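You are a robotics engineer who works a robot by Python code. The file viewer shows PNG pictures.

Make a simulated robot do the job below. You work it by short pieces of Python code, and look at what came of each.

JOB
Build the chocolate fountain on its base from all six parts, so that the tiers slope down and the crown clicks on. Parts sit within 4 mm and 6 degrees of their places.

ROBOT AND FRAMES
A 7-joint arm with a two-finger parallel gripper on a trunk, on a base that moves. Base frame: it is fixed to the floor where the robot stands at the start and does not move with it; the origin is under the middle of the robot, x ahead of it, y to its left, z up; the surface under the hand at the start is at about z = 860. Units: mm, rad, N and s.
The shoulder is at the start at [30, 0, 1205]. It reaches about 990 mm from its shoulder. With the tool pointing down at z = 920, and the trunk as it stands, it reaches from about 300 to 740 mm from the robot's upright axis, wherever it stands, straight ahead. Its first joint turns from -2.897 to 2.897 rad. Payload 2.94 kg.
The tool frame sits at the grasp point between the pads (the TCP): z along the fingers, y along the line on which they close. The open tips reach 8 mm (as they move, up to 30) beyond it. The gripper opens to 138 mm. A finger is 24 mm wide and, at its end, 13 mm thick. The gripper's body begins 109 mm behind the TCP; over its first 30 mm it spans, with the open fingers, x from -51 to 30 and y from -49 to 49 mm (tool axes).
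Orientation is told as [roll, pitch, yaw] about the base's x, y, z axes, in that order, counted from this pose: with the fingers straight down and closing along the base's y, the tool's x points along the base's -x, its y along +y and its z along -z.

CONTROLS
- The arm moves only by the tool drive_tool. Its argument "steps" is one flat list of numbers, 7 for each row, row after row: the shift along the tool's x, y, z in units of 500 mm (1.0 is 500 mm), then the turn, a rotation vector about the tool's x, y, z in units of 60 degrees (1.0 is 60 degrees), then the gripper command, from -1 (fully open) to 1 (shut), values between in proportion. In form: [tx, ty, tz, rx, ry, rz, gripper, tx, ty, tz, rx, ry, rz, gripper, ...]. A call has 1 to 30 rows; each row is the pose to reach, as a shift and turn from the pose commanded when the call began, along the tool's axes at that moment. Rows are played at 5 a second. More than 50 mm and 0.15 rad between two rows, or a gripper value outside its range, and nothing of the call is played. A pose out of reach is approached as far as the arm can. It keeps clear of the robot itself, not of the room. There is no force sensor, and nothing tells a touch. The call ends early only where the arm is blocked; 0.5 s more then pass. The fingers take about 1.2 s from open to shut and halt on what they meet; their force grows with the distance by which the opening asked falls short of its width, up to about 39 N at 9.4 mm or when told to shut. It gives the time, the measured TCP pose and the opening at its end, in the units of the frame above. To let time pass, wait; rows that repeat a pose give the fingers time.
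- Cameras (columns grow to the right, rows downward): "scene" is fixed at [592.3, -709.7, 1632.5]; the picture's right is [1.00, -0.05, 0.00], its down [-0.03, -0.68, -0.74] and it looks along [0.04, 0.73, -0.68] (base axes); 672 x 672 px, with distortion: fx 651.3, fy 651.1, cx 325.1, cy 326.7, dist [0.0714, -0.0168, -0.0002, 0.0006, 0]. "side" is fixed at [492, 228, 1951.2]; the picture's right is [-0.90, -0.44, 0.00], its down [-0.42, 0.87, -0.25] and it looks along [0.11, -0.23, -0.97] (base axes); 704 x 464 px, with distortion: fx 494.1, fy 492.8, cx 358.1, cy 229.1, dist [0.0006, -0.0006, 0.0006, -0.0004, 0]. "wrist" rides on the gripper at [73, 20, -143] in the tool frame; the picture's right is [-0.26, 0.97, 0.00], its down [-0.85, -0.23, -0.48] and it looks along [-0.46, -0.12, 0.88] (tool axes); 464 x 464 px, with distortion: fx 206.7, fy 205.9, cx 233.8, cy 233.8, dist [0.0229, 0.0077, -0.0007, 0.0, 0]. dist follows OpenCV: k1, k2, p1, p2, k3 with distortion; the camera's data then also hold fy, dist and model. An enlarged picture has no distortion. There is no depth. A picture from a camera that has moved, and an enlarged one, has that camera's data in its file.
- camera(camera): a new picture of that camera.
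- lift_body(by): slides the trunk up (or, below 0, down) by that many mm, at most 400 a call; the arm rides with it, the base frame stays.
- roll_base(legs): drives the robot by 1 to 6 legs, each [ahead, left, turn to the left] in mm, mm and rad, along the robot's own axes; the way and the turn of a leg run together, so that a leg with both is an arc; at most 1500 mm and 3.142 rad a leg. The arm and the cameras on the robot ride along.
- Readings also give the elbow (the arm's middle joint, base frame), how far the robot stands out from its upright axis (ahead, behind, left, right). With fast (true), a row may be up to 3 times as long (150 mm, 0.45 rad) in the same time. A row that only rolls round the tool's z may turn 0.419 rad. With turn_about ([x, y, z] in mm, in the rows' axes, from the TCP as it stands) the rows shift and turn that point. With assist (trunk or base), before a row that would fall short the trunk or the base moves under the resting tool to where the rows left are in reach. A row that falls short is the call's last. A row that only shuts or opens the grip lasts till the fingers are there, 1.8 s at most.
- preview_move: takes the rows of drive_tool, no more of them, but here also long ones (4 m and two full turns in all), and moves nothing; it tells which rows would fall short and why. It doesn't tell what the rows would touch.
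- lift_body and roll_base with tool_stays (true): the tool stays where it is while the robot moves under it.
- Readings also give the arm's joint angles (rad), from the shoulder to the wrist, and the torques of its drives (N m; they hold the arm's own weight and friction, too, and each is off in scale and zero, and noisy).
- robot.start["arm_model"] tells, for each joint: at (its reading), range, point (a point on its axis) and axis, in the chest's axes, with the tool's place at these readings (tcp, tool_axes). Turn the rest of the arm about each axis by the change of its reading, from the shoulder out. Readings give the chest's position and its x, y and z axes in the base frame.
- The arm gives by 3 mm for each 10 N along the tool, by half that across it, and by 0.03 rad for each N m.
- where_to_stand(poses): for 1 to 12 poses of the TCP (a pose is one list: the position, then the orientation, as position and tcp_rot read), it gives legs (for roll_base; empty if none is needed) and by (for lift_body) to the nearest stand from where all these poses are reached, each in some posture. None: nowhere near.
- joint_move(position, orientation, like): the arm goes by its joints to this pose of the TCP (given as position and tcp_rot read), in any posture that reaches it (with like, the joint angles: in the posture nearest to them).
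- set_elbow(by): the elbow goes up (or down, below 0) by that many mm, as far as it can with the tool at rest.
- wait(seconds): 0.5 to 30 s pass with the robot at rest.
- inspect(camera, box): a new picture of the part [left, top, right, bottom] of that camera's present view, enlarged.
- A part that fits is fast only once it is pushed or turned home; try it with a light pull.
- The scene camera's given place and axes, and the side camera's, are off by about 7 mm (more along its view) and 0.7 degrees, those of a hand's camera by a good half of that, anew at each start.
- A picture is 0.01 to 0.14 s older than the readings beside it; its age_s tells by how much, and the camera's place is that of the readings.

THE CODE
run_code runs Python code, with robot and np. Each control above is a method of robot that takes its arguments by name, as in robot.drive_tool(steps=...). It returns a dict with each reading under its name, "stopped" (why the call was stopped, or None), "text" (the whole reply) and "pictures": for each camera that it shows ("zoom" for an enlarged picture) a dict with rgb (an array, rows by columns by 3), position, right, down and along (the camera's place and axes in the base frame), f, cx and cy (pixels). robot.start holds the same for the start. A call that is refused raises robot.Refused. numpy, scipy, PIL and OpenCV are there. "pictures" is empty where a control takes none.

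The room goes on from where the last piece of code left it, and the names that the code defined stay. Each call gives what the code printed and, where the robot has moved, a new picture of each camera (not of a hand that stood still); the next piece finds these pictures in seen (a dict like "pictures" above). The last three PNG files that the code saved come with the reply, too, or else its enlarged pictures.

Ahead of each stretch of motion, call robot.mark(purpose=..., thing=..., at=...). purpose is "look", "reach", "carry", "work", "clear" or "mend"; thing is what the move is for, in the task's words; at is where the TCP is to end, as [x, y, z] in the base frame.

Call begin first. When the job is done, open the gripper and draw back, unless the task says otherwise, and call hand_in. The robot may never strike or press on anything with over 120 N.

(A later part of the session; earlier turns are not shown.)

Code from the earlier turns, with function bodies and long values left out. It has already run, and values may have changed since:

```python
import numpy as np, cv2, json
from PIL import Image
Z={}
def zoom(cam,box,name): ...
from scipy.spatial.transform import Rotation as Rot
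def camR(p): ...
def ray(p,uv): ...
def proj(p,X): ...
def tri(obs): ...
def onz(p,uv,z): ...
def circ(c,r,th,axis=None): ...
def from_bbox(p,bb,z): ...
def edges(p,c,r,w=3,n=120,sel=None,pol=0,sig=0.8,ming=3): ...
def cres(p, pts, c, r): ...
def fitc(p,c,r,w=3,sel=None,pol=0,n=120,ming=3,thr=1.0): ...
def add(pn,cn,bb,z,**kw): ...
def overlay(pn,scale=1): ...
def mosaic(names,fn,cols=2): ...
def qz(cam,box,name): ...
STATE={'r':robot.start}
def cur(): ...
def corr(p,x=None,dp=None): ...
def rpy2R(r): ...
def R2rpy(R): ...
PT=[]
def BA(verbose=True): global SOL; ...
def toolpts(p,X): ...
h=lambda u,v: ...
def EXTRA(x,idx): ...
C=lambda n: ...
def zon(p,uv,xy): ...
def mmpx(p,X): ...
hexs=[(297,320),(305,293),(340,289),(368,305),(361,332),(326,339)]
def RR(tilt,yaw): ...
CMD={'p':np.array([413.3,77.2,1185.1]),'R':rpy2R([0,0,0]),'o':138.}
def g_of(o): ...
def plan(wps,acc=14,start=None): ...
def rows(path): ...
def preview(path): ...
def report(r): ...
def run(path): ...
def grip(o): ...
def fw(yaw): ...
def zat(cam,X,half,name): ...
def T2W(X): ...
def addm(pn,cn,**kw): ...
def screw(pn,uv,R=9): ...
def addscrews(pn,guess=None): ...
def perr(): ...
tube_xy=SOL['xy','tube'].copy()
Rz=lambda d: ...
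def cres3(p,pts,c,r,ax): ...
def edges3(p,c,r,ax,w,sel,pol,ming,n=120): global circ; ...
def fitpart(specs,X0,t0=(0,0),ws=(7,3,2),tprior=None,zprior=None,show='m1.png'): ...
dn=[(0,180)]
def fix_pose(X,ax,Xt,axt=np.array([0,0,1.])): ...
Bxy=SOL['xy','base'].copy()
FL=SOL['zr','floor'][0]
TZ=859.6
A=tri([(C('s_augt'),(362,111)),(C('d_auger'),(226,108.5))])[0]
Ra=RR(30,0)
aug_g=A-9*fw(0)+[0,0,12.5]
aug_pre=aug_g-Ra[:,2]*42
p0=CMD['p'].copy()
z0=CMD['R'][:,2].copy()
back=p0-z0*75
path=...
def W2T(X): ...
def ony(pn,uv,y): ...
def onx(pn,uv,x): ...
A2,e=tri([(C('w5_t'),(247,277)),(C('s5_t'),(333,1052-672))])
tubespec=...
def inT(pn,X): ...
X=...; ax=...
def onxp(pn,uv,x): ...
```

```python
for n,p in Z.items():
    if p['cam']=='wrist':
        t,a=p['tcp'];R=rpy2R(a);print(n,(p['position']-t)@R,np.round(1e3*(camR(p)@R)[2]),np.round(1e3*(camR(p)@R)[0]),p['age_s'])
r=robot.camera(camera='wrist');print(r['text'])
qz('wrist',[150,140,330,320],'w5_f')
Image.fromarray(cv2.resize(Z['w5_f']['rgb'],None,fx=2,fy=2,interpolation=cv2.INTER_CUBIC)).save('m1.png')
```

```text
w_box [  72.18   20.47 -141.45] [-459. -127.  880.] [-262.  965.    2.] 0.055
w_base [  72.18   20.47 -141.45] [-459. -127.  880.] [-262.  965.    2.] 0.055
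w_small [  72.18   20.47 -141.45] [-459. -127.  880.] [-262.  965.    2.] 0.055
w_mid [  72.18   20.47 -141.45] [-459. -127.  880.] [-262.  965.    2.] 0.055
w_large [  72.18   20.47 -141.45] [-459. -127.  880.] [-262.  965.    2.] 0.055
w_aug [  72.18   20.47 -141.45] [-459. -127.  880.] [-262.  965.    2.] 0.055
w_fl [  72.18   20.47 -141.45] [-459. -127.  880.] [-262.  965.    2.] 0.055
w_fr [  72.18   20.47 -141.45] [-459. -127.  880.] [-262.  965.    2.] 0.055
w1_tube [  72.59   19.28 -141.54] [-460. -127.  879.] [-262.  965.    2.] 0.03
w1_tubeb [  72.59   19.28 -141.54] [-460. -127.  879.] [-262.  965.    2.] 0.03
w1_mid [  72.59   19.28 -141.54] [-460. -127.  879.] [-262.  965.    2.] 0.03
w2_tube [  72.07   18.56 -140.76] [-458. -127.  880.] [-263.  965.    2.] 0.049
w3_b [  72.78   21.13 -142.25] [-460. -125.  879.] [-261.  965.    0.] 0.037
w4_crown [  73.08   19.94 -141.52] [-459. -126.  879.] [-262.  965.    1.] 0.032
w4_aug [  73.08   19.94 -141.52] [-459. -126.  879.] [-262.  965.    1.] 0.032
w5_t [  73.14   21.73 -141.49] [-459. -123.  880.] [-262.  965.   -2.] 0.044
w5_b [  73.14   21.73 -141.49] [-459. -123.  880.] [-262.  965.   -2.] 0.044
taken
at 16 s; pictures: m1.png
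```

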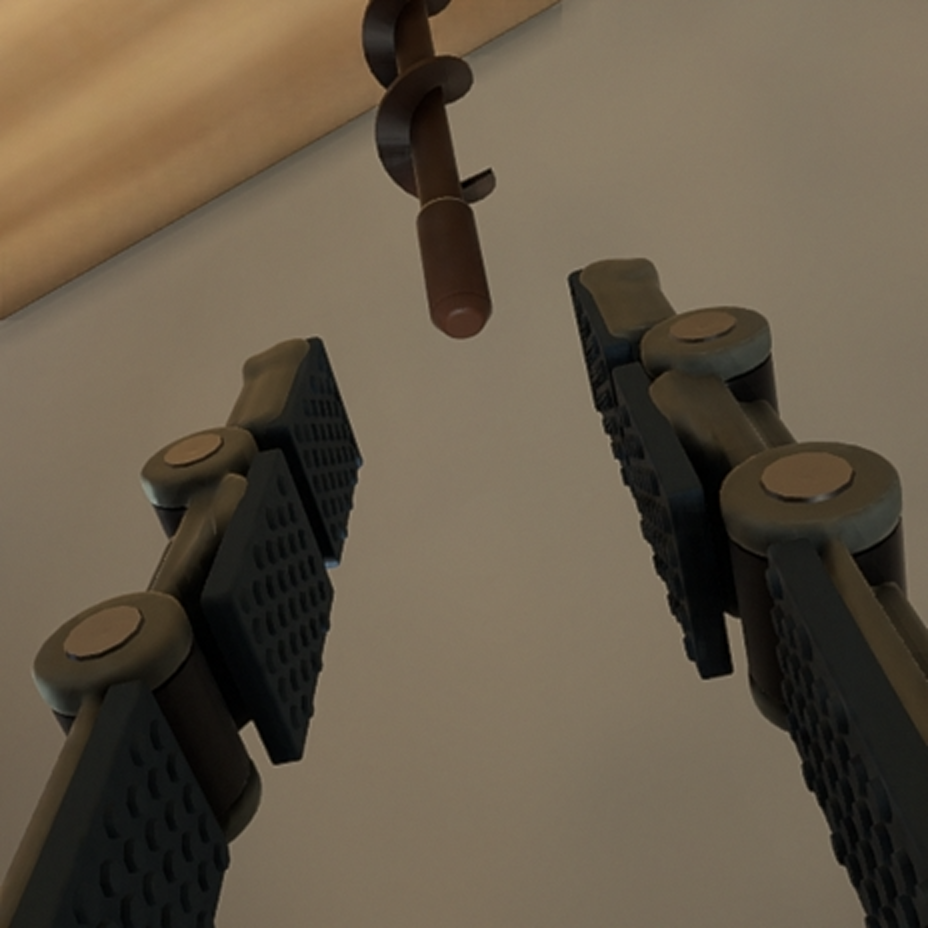

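```python
poses={}
for n,p in Z.items():
    if p['cam']=='wrist': poses[tuple(np.round(np.r_[p['tcp'][0],p['tcp'][1]],4))]=p
MP=np.mean([(p['position']-p['tcp'][0])@rpy2R(p['tcp'][1]) for p in poses.values()],0)
MR=Rot.from_matrix([camR(p)@rpy2R(p['tcp'][1]) for p in poses.values()]).mean().as_matrix()
print(MP,MR)
def tcp_from_cam(p):
    R=camR(p).T@MR;return p['position']-R@MP,R2rpy(R)
for n in ['s_h0','s_h1','s_h3','s_h4','s_h5']:
    key=tuple(np.round(np.r_[Z[n]['tcp'][0],Z[n]['tcp'][1]],4))
    t2=tcp_from_cam(poses[key])
    e1=[];e2=[]
    for pn,nm,uv,k in PT:
        if pn==n:
            e1.append(uv-proj(C(n),toolpts(Z[n],SOL['pt',nm]))[0]);e2.append(uv-proj(C(n),toolpts(dict(tcp=t2),SOL['pt',nm]))[0])
    s=mmpx(C(n),Z[n]['tcp'][0]+[0,0,130])
    print(n,'reading',np.mean(e1,0)*s,'camera',np.mean(e2,0)*s,'diff',t2[0]-Z[n]['tcp'][0],1e3*(t2[1]-Z[n]['tcp'][1]))
```

```text
[  72.64   20.19 -141.5 ] [[-0.26  0.97  0.  ]
 [-0.85 -0.23 -0.48]
 [-0.46 -0.13  0.88]]
s_h0 reading [0.59 0.13] camera [0.07 0.22] diff [ 0.37  0.13 -0.07] [-0.97  0.62 -0.27]
s_h1 reading [0.07 1.04] camera [-0.24  0.82] diff [ 0.52 -0.95  0.16] [-0.92 -0.6  -0.35]
s_h3 reading [-0.78 -0.04] camera [-0.4   1.02] diff [-0.36  1.14  0.62] [-0.44 -0.88  1.34]
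s_h4 reading [ 0.01 -0.49] camera [ 0.38 -0.77] diff [-0.36 -0.19 -0.22] [-0.67 -0.22  0.72]
s_h5 reading [ 0.1  -0.41] camera [ 0.65 -0.22] diff [-0.41  1.95 -0.34] [ 2.99  0.16 -0.2 ]
at 16 s; pictures: none, as the robot has not moved
```

```python
def avgpose(t,wp):
    t2=tcp_from_cam(wp);return ((t[0]+t2[0])/2,R2rpy(Rot.from_matrix([rpy2R(t[1]),rpy2R(t2[1])]).mean().as_matrix()))
def remount(p):
    R=rpy2R(p['tcp'][1]);p['position']=p['tcp'][0]+R@MP;p['right'],p['down'],p['along']=MR@R.T
AV={k:avgpose(p['tcp'],p) for k,p in poses.items()}
for n,p in Z.items():
    key=tuple(np.round(np.r_[p['tcp'][0],p['tcp'][1]],4));p['tcp']=AV[key]
    if p['cam']=='wrist': remount(p)
def cur():
    r=STATE['r']
    if '_avg' not in r:
        wp=r['pictures'].get('wrist') or robot.camera(camera='wrist')['pictures']['wrist']
        r['_avg']=avgpose((np.array(r['position'],float),np.array(r['tcp_rot'],float)),wp)
    return r['_avg']
def qz(cam,box,name):
    p=robot.inspect(camera=cam,box=[int(round(b)) for b in box])['pictures']['zoom'];p['cam']=cam;p['tcp']=cur()
    if cam=='wrist': remount(p)
    Z[name]=p;return p
zat('wrist',np.r_[SOL['xy','mid'],890],45,'w5_mid');addm('w5_mid','mid_i',w=6)
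zat('wrist',np.r_[SOL['xy','large'],890],35,'w5_large');addm('w5_large','large_i',w=6)
BA(1)
print('tips',onx('w5_t',(89,294),12),onx('w5_t',(135,433),-12),onx('w5_t',(366,223),12))
print(onxp('w2_tube',(163,216),12),onxp('w2_tube',(274,186),12))
print(onxp('w1_tube',(756-672,306),12),onxp('w1_tube',(1053-672,232),12))
A=tri([(C('s_augt'),(362,111)),(C('d_auger'),(226,108.5))])[0]
A2,e=tri([(C('w5_t'),(247,277)),(C('s5_t'),(333,1052-672))]);print('cap top',A2,e,A,W2T(A2),cur(),perr())
```

```text
w5_mid mid_i shift [-0.55 -0.44  0.  ] dD 0.07 sd 0.11 105 107
w5_large large_i shift [-0.43 -0.72  0.  ] dD 0.01 sd 0.11 116 116
cost 156.44717737787244
('cam', 'scene') [ 0.24  1.49  5.33 -7.98 -1.04 -3.7 ] [0.47 0.63 0.58 0.77 0.63 0.69]
('cam', 'side') [-0.67  2.56  0.03  6.16  0.12 -6.59] [0.34 0.39 0.78 0.45 0.42 0.65]
('cam', 'wrist') [ 4.32  4.19  6.57 -4.03  2.78  9.07] [0.56 0.92 0.62 0.17 0.3  0.48]
('xy', 'base') [576.18 -97.1 ] [0.38 0.27]
('zr', 'floor') z 950.03 D 137.88 [0.63 0.12]
('xy', 'tube') [616.81 340.48] [0.37 0.3 ]
('zr', 'tube_o') z 1094.89 D 32.00 [0.59 0.07]
('xy', 'crown') [ 650.65 -312.12] [0.5  0.38]
('zr', 'crown_o') z 899.84 D 55.95 [0.66 0.04]
('zr', 'crown_i') z 899.85 D 51.85 [0.66 0.07]
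('zr', 'crown_f') z 876.88 D 34.99 [0.67 0.07]
('xy', 'large') [ 853.54 -203.37] [0.52 0.4 ]
('zr', 'large_i') z 909.95 D 46.85 [0.65 0.06]
('zr', 'large_r') z 860.28 D 149.97 [0.68 0.09]
('xy', 'mid') [799.37 279.3 ] [0.43 0.35]
('zr', 'mid_i') z 905.99 D 39.88 [0.66 0.05]
('zr', 'mid_r') z 860.10 D 119.95 [0.7  0.08]
('xy', 'small') [462.75 201.6 ] [0.32 0.27]
('zr', 'small_i') z 901.95 D 32.87 [0.65 0.07]
('zr', 'small_r') z 860.03 D 89.94 [0.67 0.06]
('zr', 'ring_ch') z 967.85 D 57.05 [0.62 0.05]
('zr', 'st3') z 1039.92 D 39.04 [0.61 0.07]
('zr', 'st2') z 984.93 D 46.01 [0.63 0.07]
('zr', 'st1') z 929.97 D 53.03 [0.64 0.04]
('zr', 'tube_b') z 859.96 D 52.92 [0.71 0.21]
('dp', (np.float64(413.1839), np.float64(77.4633), np.float64(1185.2634))) [ 0.12  0.68  1.01  0.06 -0.27  0.09] [0.73 0.48 0.59 0.29 0.26 0.23]
('dp', (np.float64(570.76), np.float64(318.025), np.float64(1128.9776))) [-0.31 -0.65 -0.65  0.19 -0.09 -0.67] [0.55 0.53 0.67 0.26 0.27 0.25]
('dp', (np.float64(568.0211), np.float64(-94.6936), np.float64(1168.5882))) [-0.42 -0.08 -0.22  0.07  0.14  0.6 ] [0.83 0.71 0.9  0.25 0.26 0.27]
('dp', (np.float64(768.196), np.float64(126.973), np.float64(1177.0299))) [0.48 0.48 0.26 0.31 0.52 0.19] [0.69 0.46 0.64 0.23 0.32 0.24]
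('pt', 'tp-1') [ 11.88 -69.23   7.11] [0.14 0.18 0.63]
('pt', 'tm-1') [-12.   -69.39   7.1 ] [0.16 0.18 0.63]
('pt', 'bp-1') [ 11.87 -70.45 -25.03] [0.15 0.2  0.63]
('pt', 'bm-1') [-11.84 -70.68 -25.  ] [0.17 0.19 0.62]
('pt', 'tp1') [12.04 69.26  7.16] [0.1  0.13 0.59]
('pt', 'tm1') [-12.23  69.19   7.1 ] [0.13 0.15 0.6 ]
('pt', 'bp1') [ 12.03  70.59 -25.05] [0.09 0.15 0.6 ]
('pt', 'bm1') [-11.98  70.86 -24.95] [0.15 0.17 0.62]
('pt', 'sc1') [  20.96  -48.29 -165.01] [0.04 0.42 0.57]
('pt', 'sc2') [ -20.97  -48.3  -165.01] [0.05 0.43 0.57]
('pt', 'sc3') [  20.96  -48.33 -123.1 ] [0.04 0.41 0.58]
('pt', 'sc4') [ -20.96  -48.33 -123.1 ] [0.05 0.42 0.58]
('dp', (np.float64(568.0213), np.float64(-96.8303), np.float64(1196.011))) [ 0.29 -0.46 -0.11 -0.73 -0.21 -0.29] [0.98 0.88 0.97 0.28 0.33 0.27]
tips [ 12.   -20.08  27.69] [-12.   -20.5   29.16] [12.   20.52 28.07]
[ 12.   -15.81  27.04] [12.   16.69 28.65]
[ 12.   -37.31  25.39] [12.   37.56 24.72]
cap top [ 797.66  127.3  1129.23] [0.2 0.2] [ 797.62  127.61 1129.58] [-1.71  0.47 56.12] (array([ 768.2 ,  126.97, 1177.03]), array([-0.  , -0.52, -0.  ])) (array([ 0.46, -0.41, -1.1 ]), array([-0.,  0., -0.]))
at 16 s; pictures: 099_zoom.png, 102_zoom.png
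```

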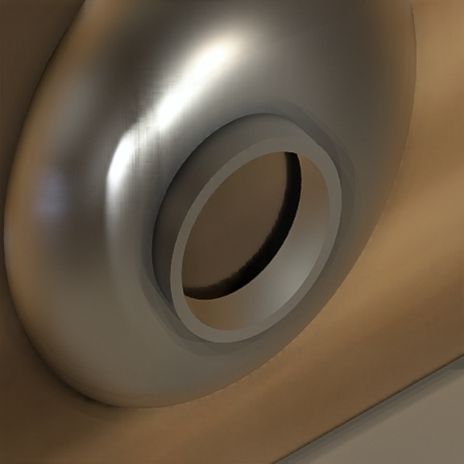

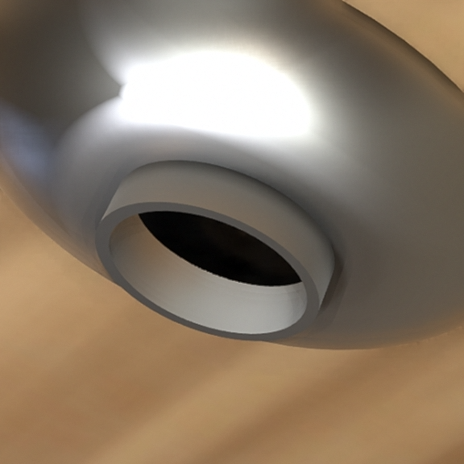

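```python
Bxy=SOL['xy','base'].copy();FL=SOL['zr','floor'][0];TZ=860.0
TX,Tax=fitpart(tubespec,np.r_[Bxy,FL],show=None)
d=W2T(A2)-np.array([-1.54,.25,15.0])
tgt=CMD['p']+CMD['R']@d
robot.mark(purpose='reach',thing='auger',at=[float(x) for x in tgt])
r=run(plan([dict(p=tgt,o=28,v=18)],acc=8))
print('cap in tool',W2T(A2))
r=run(grip(0))
zat('wrist',A-[0,0,12],40,'w6_t')
zat('scene',A+[0,0,0],45,'s6_t')
zat('scene',np.r_[A[:2],900],35,'s6_b')
mosaic(['w6_t','s6_t','s6_b'],'m1.png',3)
```

```text
('s3_t', 235, 16) n 120 120 mean -0.12 sd 0.12
   ('d3', 235, 16) n 112 119 mean -0.04 sd 0.16
   ('s3_t', 180, 19.5) n 50 53 mean -0.05 sd 0.21
   ('s3_t', 125, 23) n 50 50 mean 0.10 sd 0.17
   ('s3_b', 70, 26.5) n 57 60 mean 0.03 sd 0.13
   ('d3', 70, 26.5) n 41 41 mean 0.10 sd 0.09
   ('d3', 125, 23) n 42 42 mean 0.06 sd 0.11
   ('d3', 180, 19.5) n 41 42 mean 0.01 sd 0.11
origin [576.86 -96.53 949.8 ] lean mrad [ 0.06 -0.3 ]
t 17.2 pos [ 787.73  127.98 1142.67] err [-0.72  0.38  0.07] rot err mrad [-1.99  3.46 -1.43] open 29.1 stopped None
  q [-0.349, 0.84, -0.305, 0.974, 0.166, 0.84, 0.122] tau [-0.51, -23.2, -2.46, -8.03, -0.04, -0.91, -0.15] elbow [305.8, 89.5, 1420.7] trunk [-425.0, 29.0]
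cap in tool [-1.94 -0.64 16.6 ]
t 17.9 pos [ 787.72  127.87 1142.46] err [-0.73  0.27 -0.14] rot err mrad [-1.97  3.56 -1.51] open 12.0 stopped None
  q [-0.347, 0.841, -0.305, 0.974, 0.166, 0.84, 0.122] tau [-0.68, -22.87, -2.98, -8.75, -0.06, -0.92, -0.15] elbow [306.8, 90.3, 1420.2] trunk [-425.0, 29.0]
at 18 s; pictures: scene, wrist, side
```

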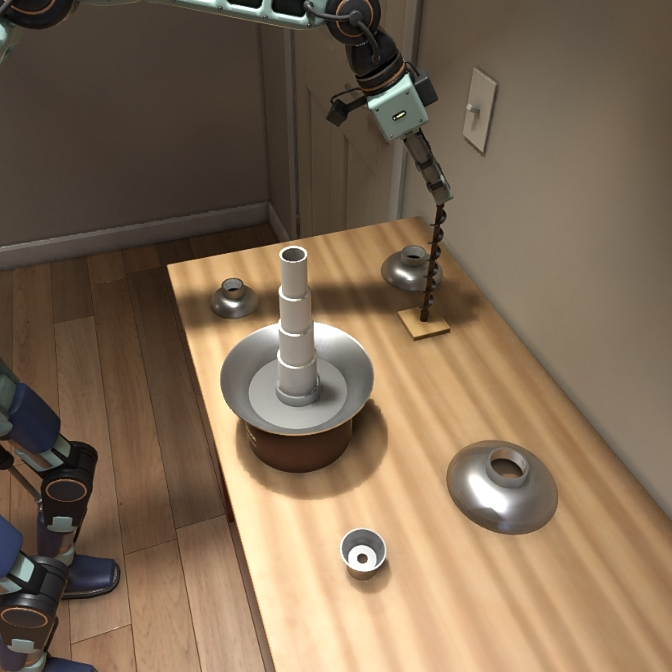

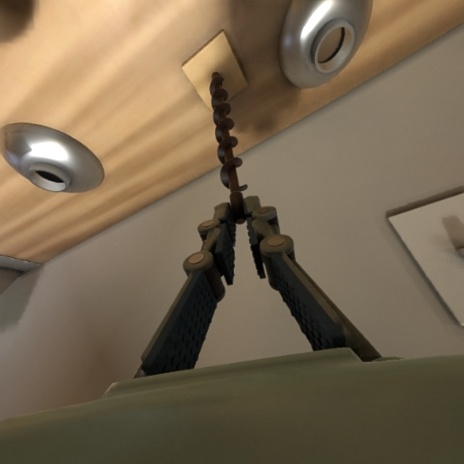

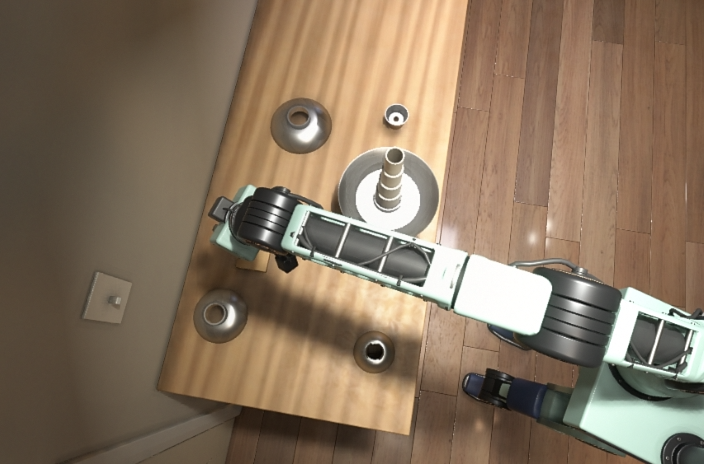

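View /workdir/runs/start0/m1.png

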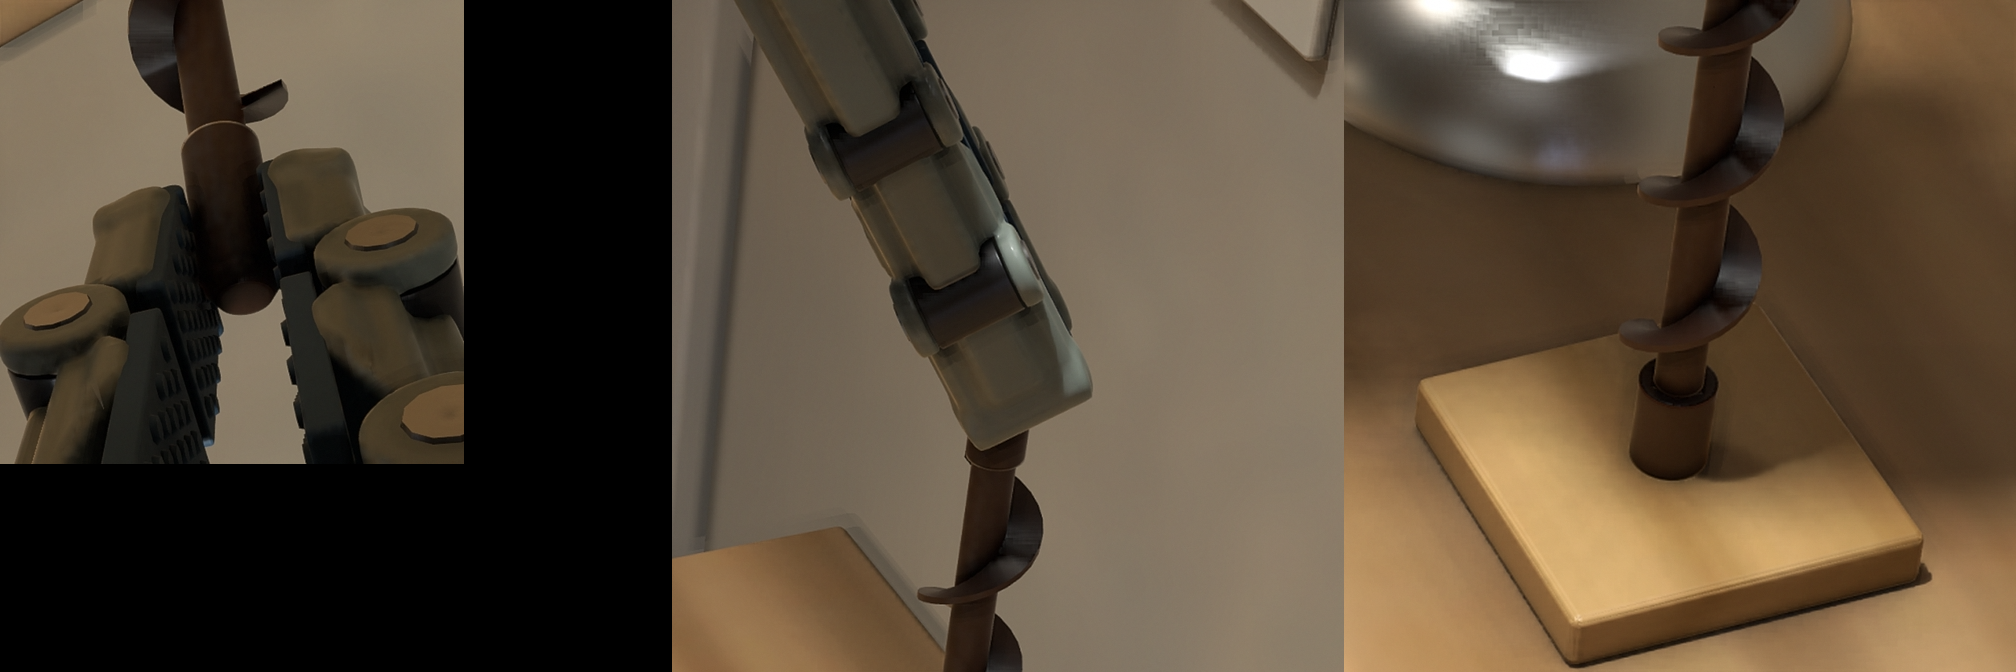

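```python
p,a=cur();Rm=rpy2R(a)
AUGL=258.0
aug_b=Rm.T@(A2-[0,0,AUGL]-p);aug_ax=Rm.T@np.array([0,0,1.]);aug_R0=Rm.copy()
tgt=CMD['p']+[0,0,50]
robot.mark(purpose='carry',thing='auger',at=[float(x) for x in tgt])
r=run(plan([dict(p=CMD['p']+[0,0,22],v=10,b=3),dict(p=tgt,v=20)],acc=8))
zat('scene',np.r_[A[:2],900],28,'s7_b')
zat('wrist',np.r_[A[:2],890],20,'w7_b')
mosaic(['s7_b','w7_b'],'a7.png')
```

```text
t 19.5 pos [ 787.57  128.52 1193.59] err [-0.87  0.92  0.99] rot err mrad [-1.91  2.92 -1.52] open 12.0 stopped None
  q [-0.333, 0.827, -0.307, 0.85, 0.157, 0.974, 0.129] tau [-0.16, -22.26, -2.55, -9.01, -0.1, -0.86, -0.14] elbow [303.5, 85.5, 1425.6] trunk [-425.0, 29.0]
at 19 s; pictures: scene, wrist, side, a7.png
```

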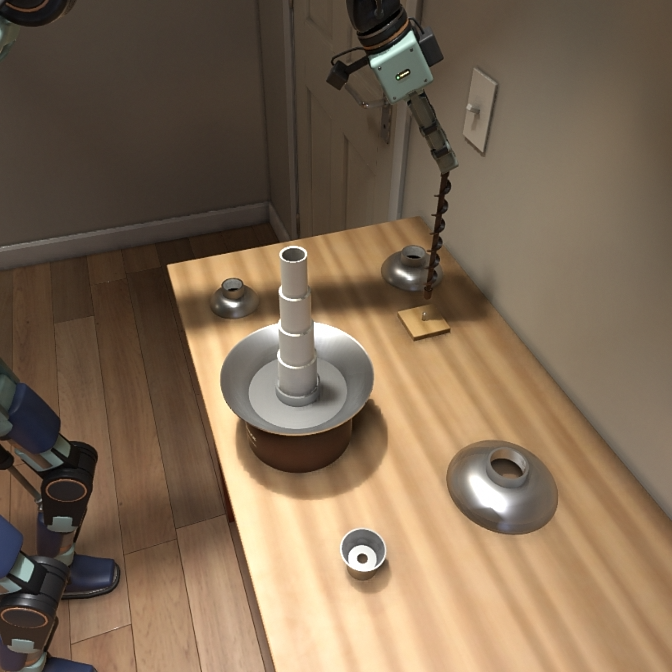

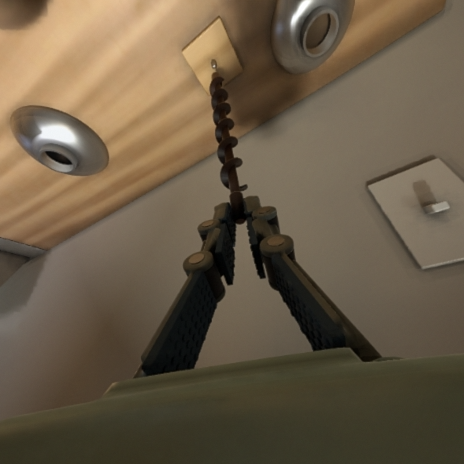

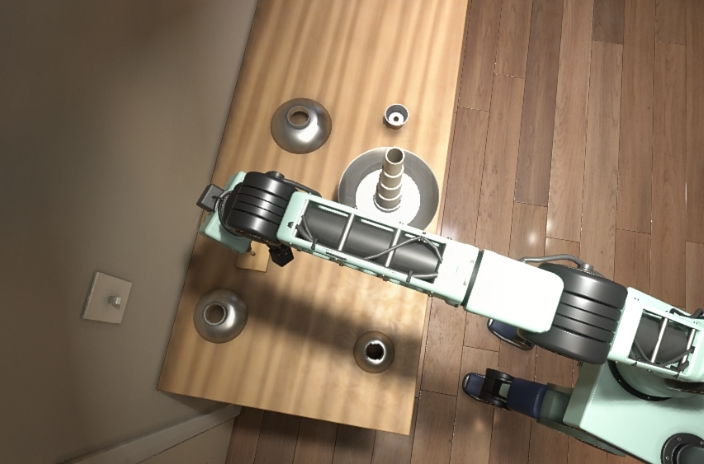

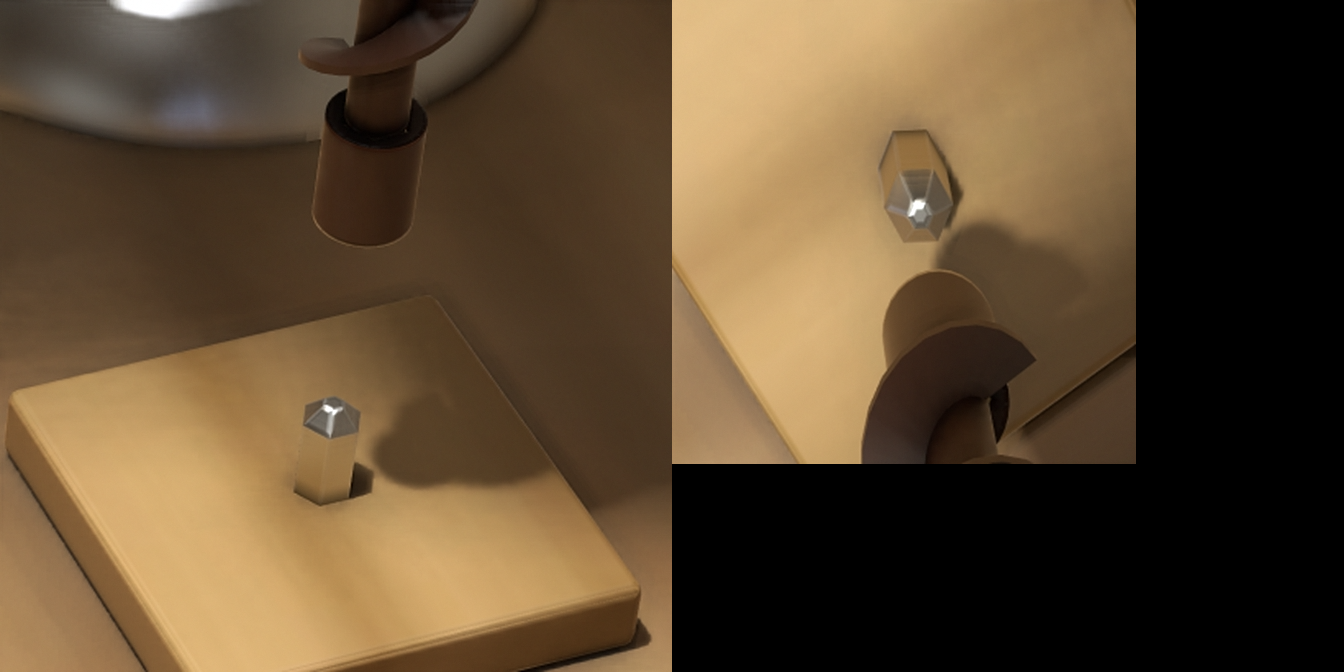

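```python
def hexang(pn,pts,z):
    H=onz(C(pn),pts,z)[:,:2];d=H-H.mean(0);a=np.arctan2(d[:,1],d[:,0])
    m=np.degrees(np.angle(np.exp(6j*a).mean())/6)%60
    print(pn,np.linalg.norm(d,axis=1),np.degrees(a)%60,'mean',m);return m
a1=hexang('w7_b',[(902-672,171),(934-672,169),(953-672,204),(938-672,241),(903-672,242),(885-672,208)],886)
a2=hexang('s7_b',[(303,425),(309,402),(339,395),(361,411),(357,432),(327,438)],886)
b1=hexang('s_ring',hexs,964)
Image.fromarray(np.hstack([cv2.resize(Z['d_ring']['rgb'][180:280,305:405],None,fx=6,fy=6,interpolation=cv2.INTER_CUBIC),cv2.resize(Z['s_ring']['rgb'][270:420,260:410],None,fx=4,fy=4,interpolation=cv2.INTER_CUBIC)])).save('a8.png')
print(onz(C('s7_b'),[(12,393),(429,295),(640,590)],872))
```

```text
w7_b [4.34 4.52 4.49 4.53 4.59 4.53] [13.33 16.76 17.16 15.84 14.04 16.92] mean 15.678433888545818
s7_b [4.8  4.5  5.06 4.46 4.51 4.73] [18.46 10.24 10.56 15.   11.69 11.08] mean 12.789779368974035
s_ring [4.56 4.88 4.1  4.53 4.78 4.4 ] [12.49 14.23 16.55 14.62 15.86 18.09] mean 15.30713549449095
[[755.31 149.86 872.  ]
 [820.6  169.3  872.  ]
 [840.05 103.35 872.  ]]
at 19 s; pictures: a8.png
```

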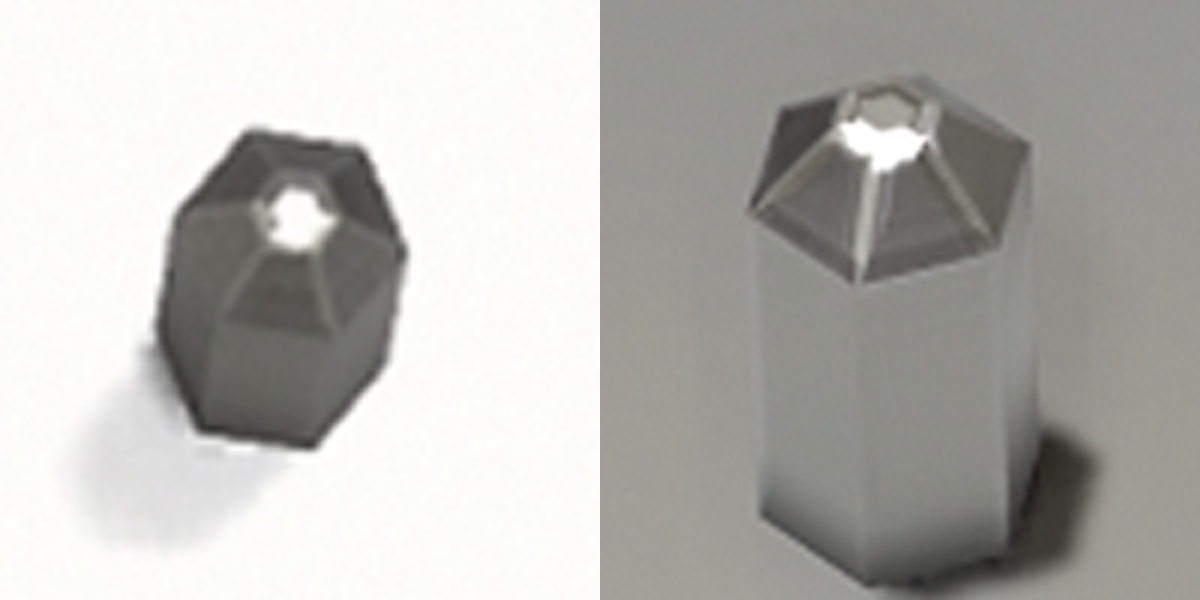

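```python
p,a=cur()
ep,er=perr()
TT=TX+[0,0,235];print(TT)
hov=np.r_[TT[:2],1192]-aug_R0@aug_b
path=plan([dict(p=[720,70,1340],b=80),dict(p=hov+[25,35,28],b=40),dict(p=hov+[0,0,16],b=10,v=25),dict(p=hov,v=12)],acc=11)
for q,R,o in path:
    b=q+R@aug_b;print(np.round(b),round(np.linalg.norm(b[:2]-TT[:2])),end=' | ')
r=preview(path)
if 'every row' in r['text']:
    robot.mark(purpose='carry',thing='auger',at=[float(x) for x in hov])
    r=run(path)
    zat('scene',np.r_[TT[:2],1205],40,'s8_b')
    zat('scene',np.r_[TT[:2],1400],60,'s8_t')
    zat('side',np.r_[TT[:2],1230],35,'d8')
    zat('wrist',np.r_[TT[:2],1200],25,'w8_b')
    mosaic(['s8_b','s8_t','d8','w8_b'],'a9.png')
```

```text
[ 576.86  -96.53 1184.8 ]
[797. 126. 926.] 313 | [791. 120. 940.] 304 | [780. 111. 964.] 290 | [764.  98. 997.] 270 | [ 747.   83. 1032.] 247 | [ 728.   65. 1065.] 221 | [ 707.   45. 1096.] 192 | [ 685.   23. 1123.] 161 | [ 662.   -1. 1150.] 128 | [ 639.  -24. 1177.] 96 | [ 617.  -47. 1203.] 63 | [ 596.  -71. 1215.] 32 | [ 582.  -90. 1210.] 8 | [ 578.  -96. 1198.] 1 | [ 578.  -96. 1192.] 1 | every row is in reach
t 22.9 pos [ 568.5   -96.09 1463.86] err [ 1.58 -0.13  0.64] rot err mrad [-2.27  3.57 -2.12] open 12.0 stopped None
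  q [-0.035, 0.175, -0.342, 1.077, 0.199, 1.398, -0.271] tau [-0.4, -12.16, -1.37, -8.55, 0.32, -0.81, -0.08] elbow [125.2, -9.1, 1552.9] trunk [-425.0, 29.0]
at 23 s; pictures: scene, wrist, side, a9.png
```

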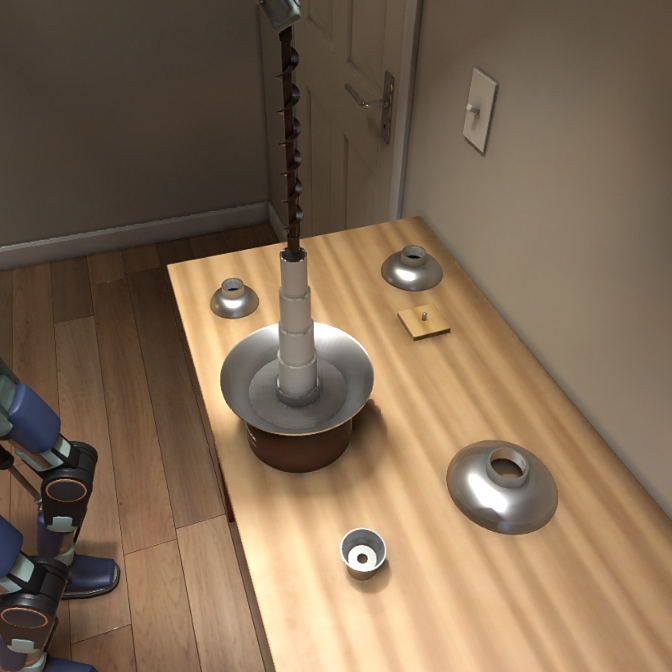

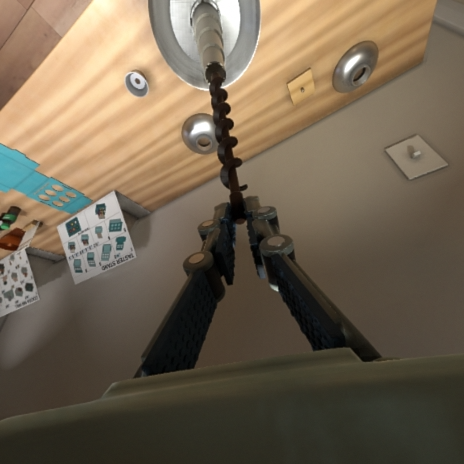

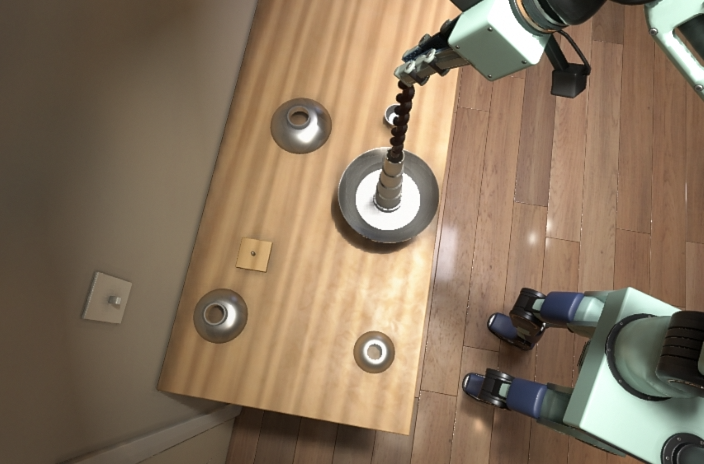

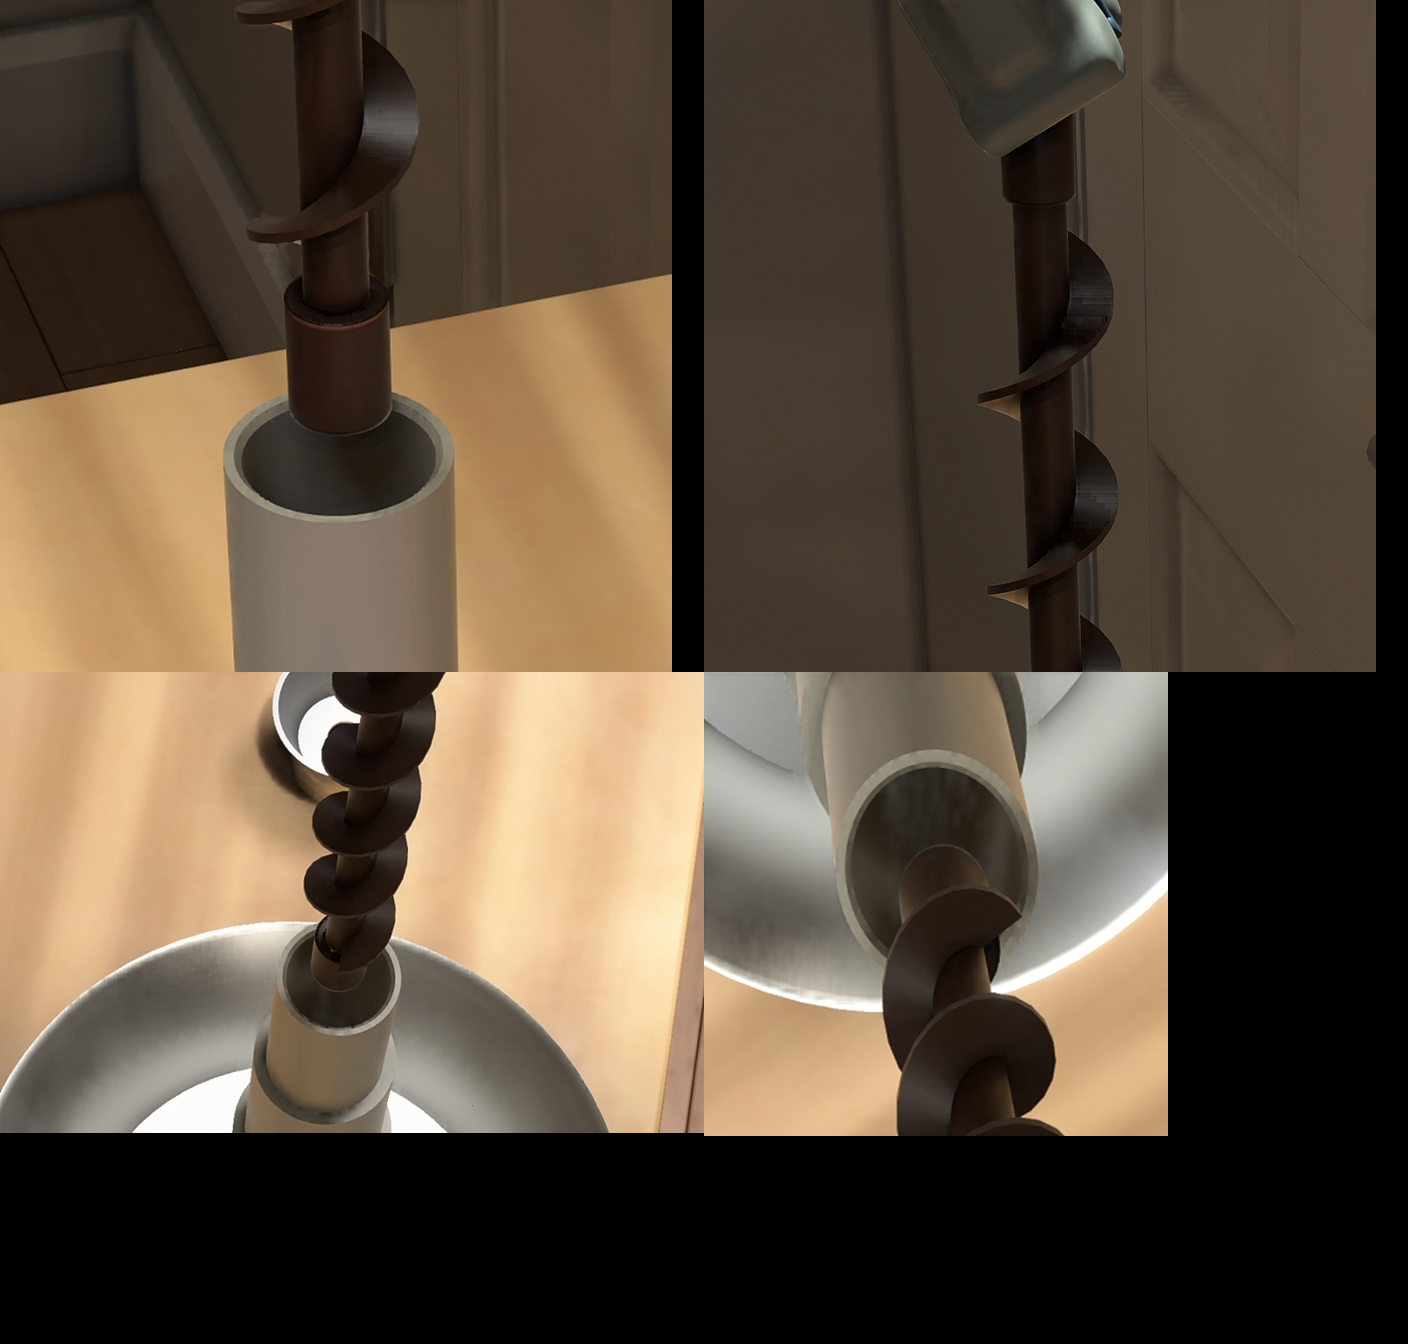

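```python
zat('side',np.r_[TT[:2],1400],35,'d8_t')
p,a=cur();Rm=rpy2R(a);Xp=p+Rm@aug_b;axp=Rm@aug_ax;print('pred',Xp,axp[:2]*1e3)
# wrist camera offset from the tube's mouth
Xw,_=fitpart([('w8_b',0,16,[(150,400),(0,30)],-1)],TT,tprior=.001,zprior=.001,show=None)
print('mouth by wrist',Xw-TT)
Xs,_=fitpart([('s8_b',0,16,[(-50,230)],0),('d8',0,16,[(-20,220)],0)],TT,tprior=.001,show=None)
print('mouth by fixed',Xs-TT)
augspec=[('s8_b',0,7.2,[(10,170)],0,1),('s8_b',18,7.2,[(10,170)],0,1),('d8',0,7.2,[(30,170)],0,1),('s8_t',231,6,[(10,170)],0,.7),('d8_t',231,6,[(20,170)],0,.7)]
X,ax=fitpart(augspec,Xp,axp[:2]*1e3,ws=(8,4,2),show='a10.png')
Xw2,_=fitpart([('w8_b',0,7.2,[(190,350)],0,1)],X,ax[:2]*1e3,tprior=.001,zprior=.001,show=None)
print('foot vs mouth: fixed',X-Xs,'wrist',Xw2-Xw)
```

```text
pred [ 578.44  -96.74 1192.64] [0.01 0.3 ]
   ('w8_b', 0, 16) n 44 45 mean -0.01 sd 0.17
origin [ 578.3  -96.9 1184.8] lean mrad [-0.  0.]
mouth by wrist [ 1.44 -0.38  0.  ]
   ('s8_b', 0, 16) n 97 100 mean 0.37 sd 0.26
   ('d8', 0, 16) n 31 72 mean 0.23 sd 0.59
origin [ 576.91  -98.12 1185.92] lean mrad [-0.  0.]
mouth by fixed [ 0.05 -1.59  1.11]
   ('s8_b', 0, 7.2) n 42 49 mean 0.26 sd 0.66
   ('s8_b', 18, 7.2) n 46 49 mean 0.02 sd 0.40
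   ('d8', 0, 7.2) n 9 29 mean 0.35 sd 0.47
   ('s8_t', 231, 6) n 33 41 mean -0.25 sd 0.60
   ('d8_t', 231, 6) n 35 48 mean -0.10 sd 0.40
origin [ 577.53  -95.35 1192.1 ] lean mrad [-3.45 -3.26]
   ('w8_b', 0, 7.2) n 20 29 mean 0.12 sd 0.51
origin [ 578.66  -95.68 1192.1 ] lean mrad [-3.45 -3.26]
foot vs mouth: fixed [0.62 2.77 6.19] wrist [0.36 1.23 7.3 ]
at 23 s; pictures: a10.png
```

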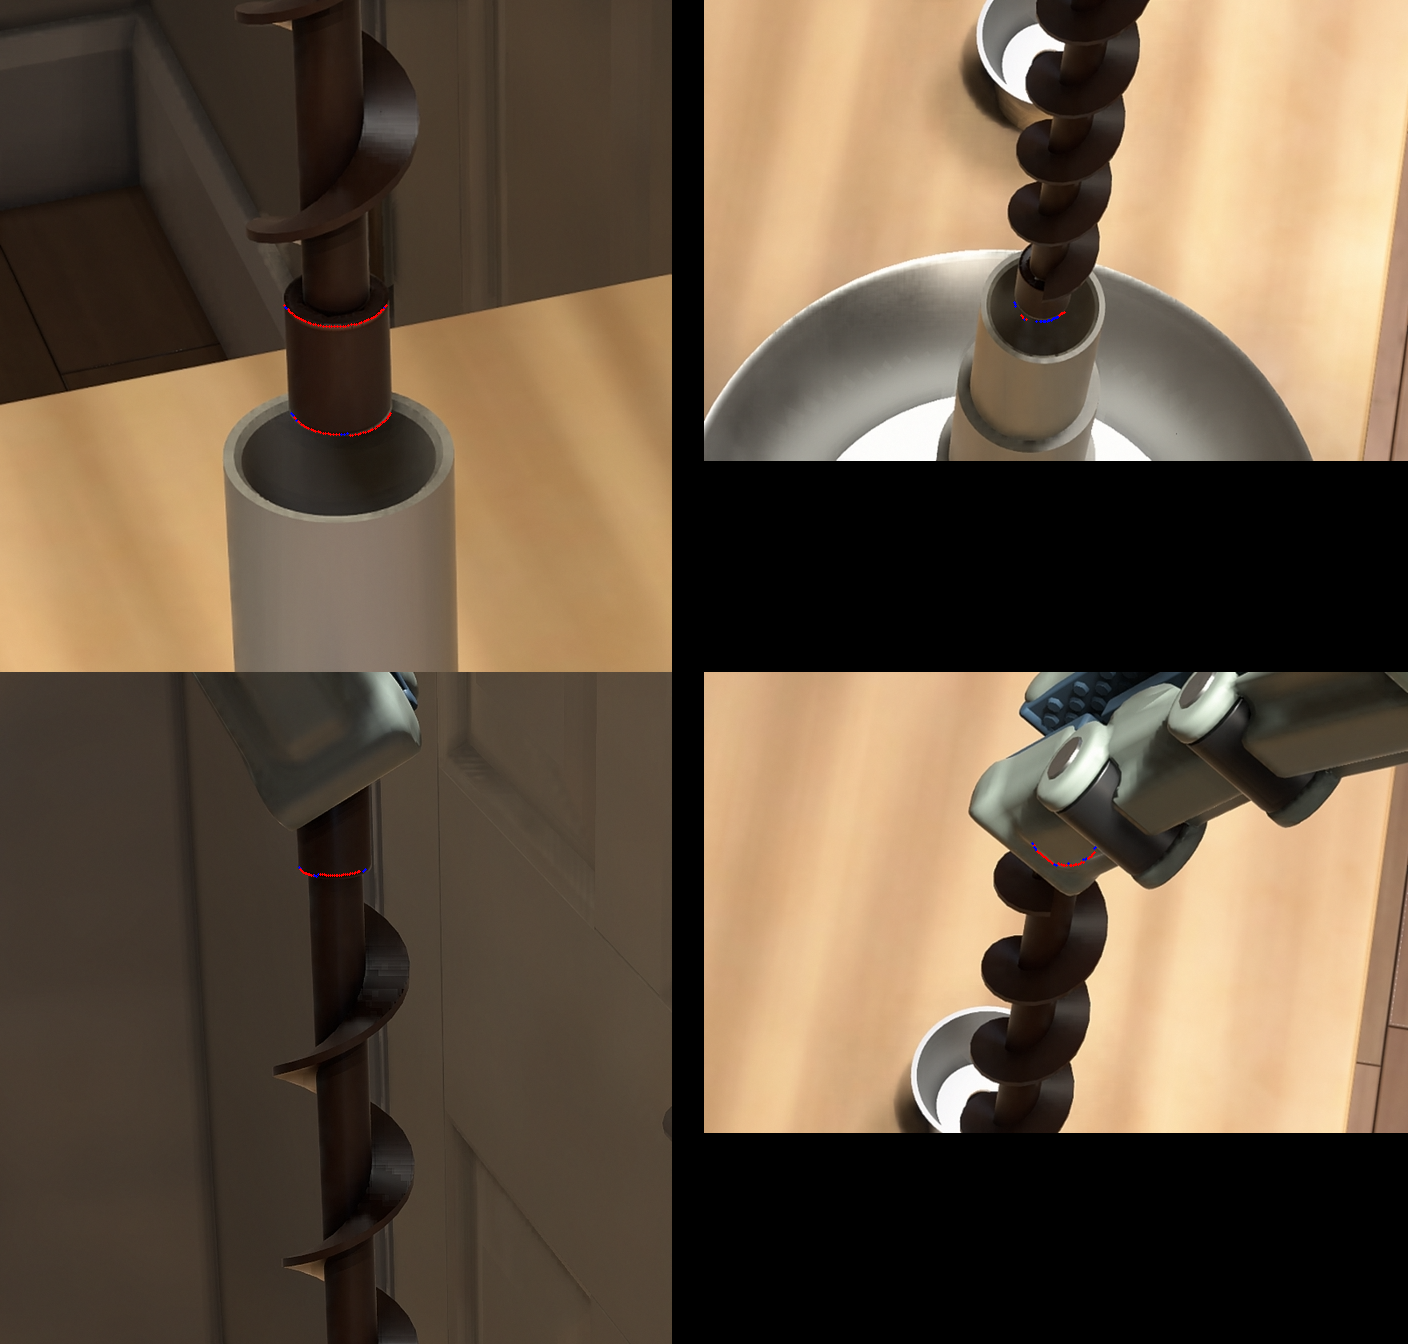

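```python
X=np.array([577.4,-95.33,1192.1]);ax=np.array([-3.4e-3,-2e-3,1]);ax/=np.linalg.norm(ax)
p1,R1=fix_pose(X,ax,np.array([576.7,-96.7,1180]))
p2,_=fix_pose(X,ax,np.array([576.3,-97.0,975]))
p3=p2+[0,0,-14]
tau0=np.array(STATE['r']['joint torques'])
robot.mark(purpose='carry',thing='auger',at=[float(x) for x in p3])
r=run(plan([dict(p=p1,R=R1,v=7,b=3),dict(p=p1+[0,0,-30],v=9,b=3),dict(p=p2,v=22,b=2),dict(p=p3,v=5)],acc=5))
zat('scene',np.r_[TT[:2],1200],40,'s9')
zat('wrist',np.r_[TT[:2],1195],45,'w9')
mosaic(['s9','w9'],'a11.png')
```

```text
t 27.0 pos [ 567.48  -96.37 1231.61] err [ 0.74  0.72 -0.54] rot err mrad [ 0.08  0.61 -0.74] open 12.0 stopped None
  q [-0.045, 0.117, -0.304, 1.815, 0.236, 0.721, -0.386] tau [-0.5, -11.87, -0.92, -9.09, 0.2, -0.88, -0.09] elbow [102.0, -5.3, 1556.2] trunk [-425.0, 29.0]
at 27 s; pictures: scene, wrist, side, a11.png
```

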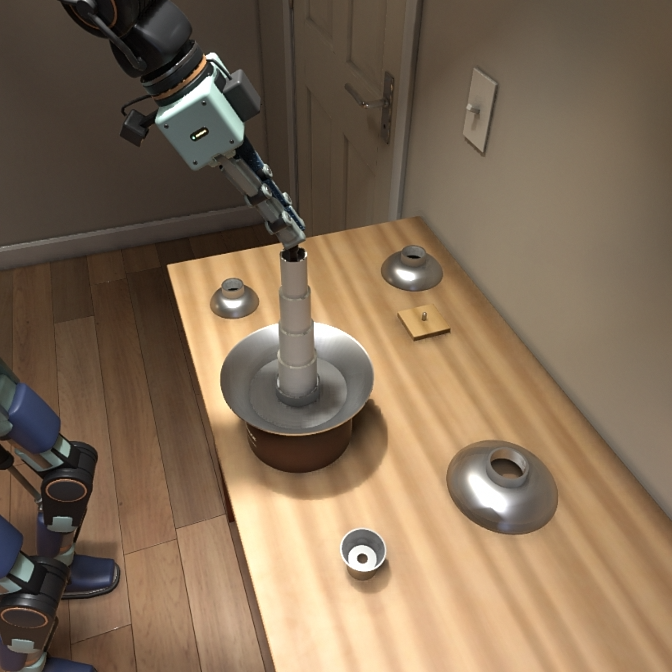

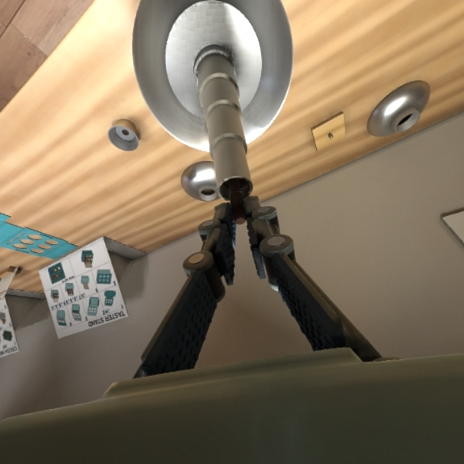

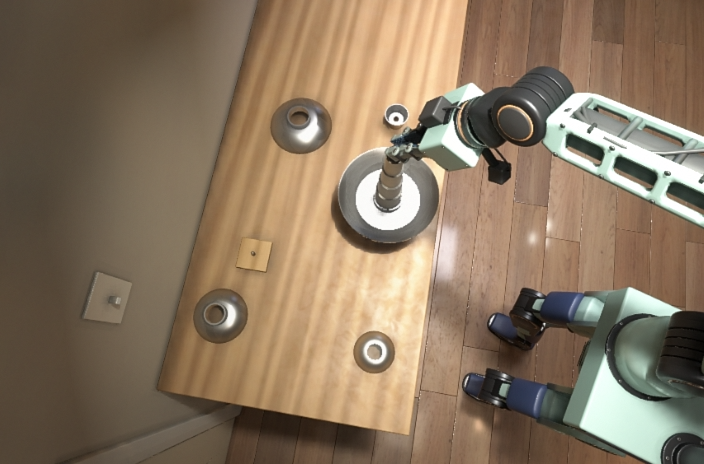

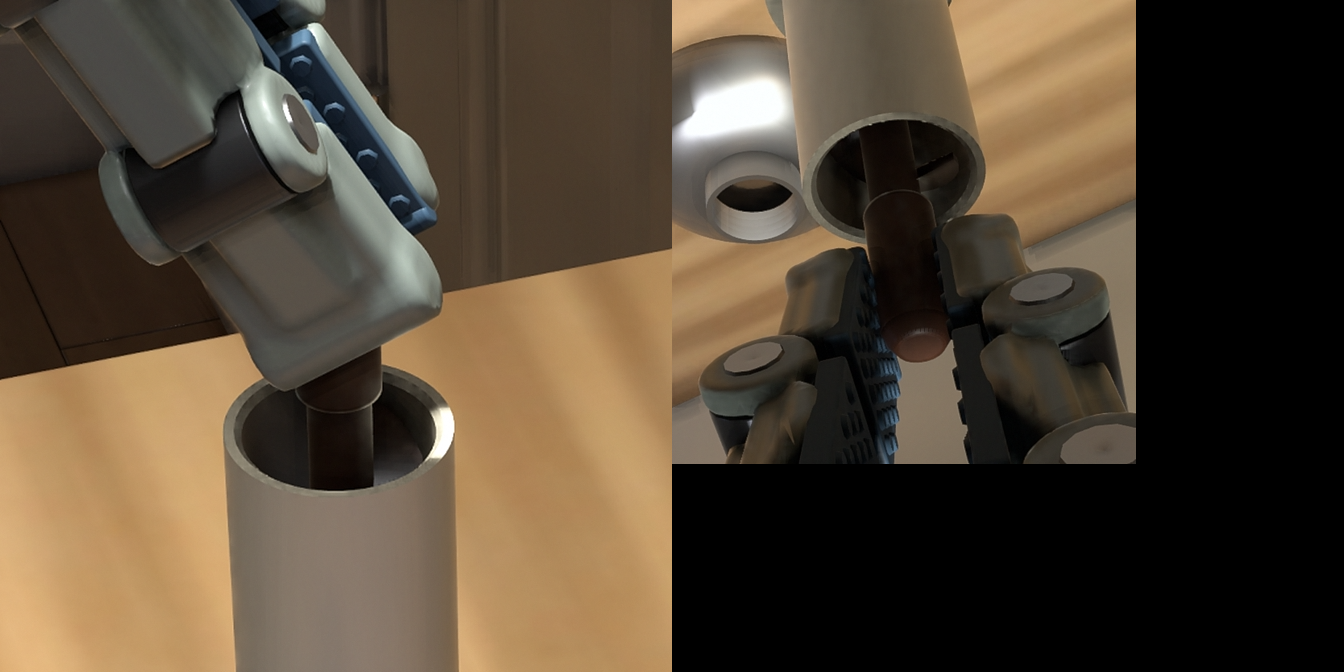

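```python
p4=CMD['p']+[0,0,-10.8]
robot.mark(purpose='carry',thing='auger',at=[float(x) for x in p4])
r=run(plan([dict(p=p4,v=5)],acc=4))
zat('scene',np.r_[TT[:2],1200],40,'s9')
zat('wrist',np.r_[TT[:2],1195],45,'w9')
mosaic(['s9','w9'],'a12.png')
p,a=cur();print('foot',p+rpy2R(a)@aug_b)
```

```text
t 28.0 pos [ 567.02  -97.18 1221.25] err [ 0.28 -0.1  -0.11] rot err mrad [-0.37 -0.46 -1.27] open 12.0 stopped None
  q [-0.042, 0.122, -0.302, 1.841, 0.248, 0.688, -0.4] tau [-0.35, -11.49, -0.63, -8.77, 0.23, -0.93, -0.11] elbow [109.6, -7.5, 1559.4] trunk [-425.0, 29.0]
foot [577.13 -97.86 950.03]
at 28 s; pictures: scene, wrist, side, a12.png
```

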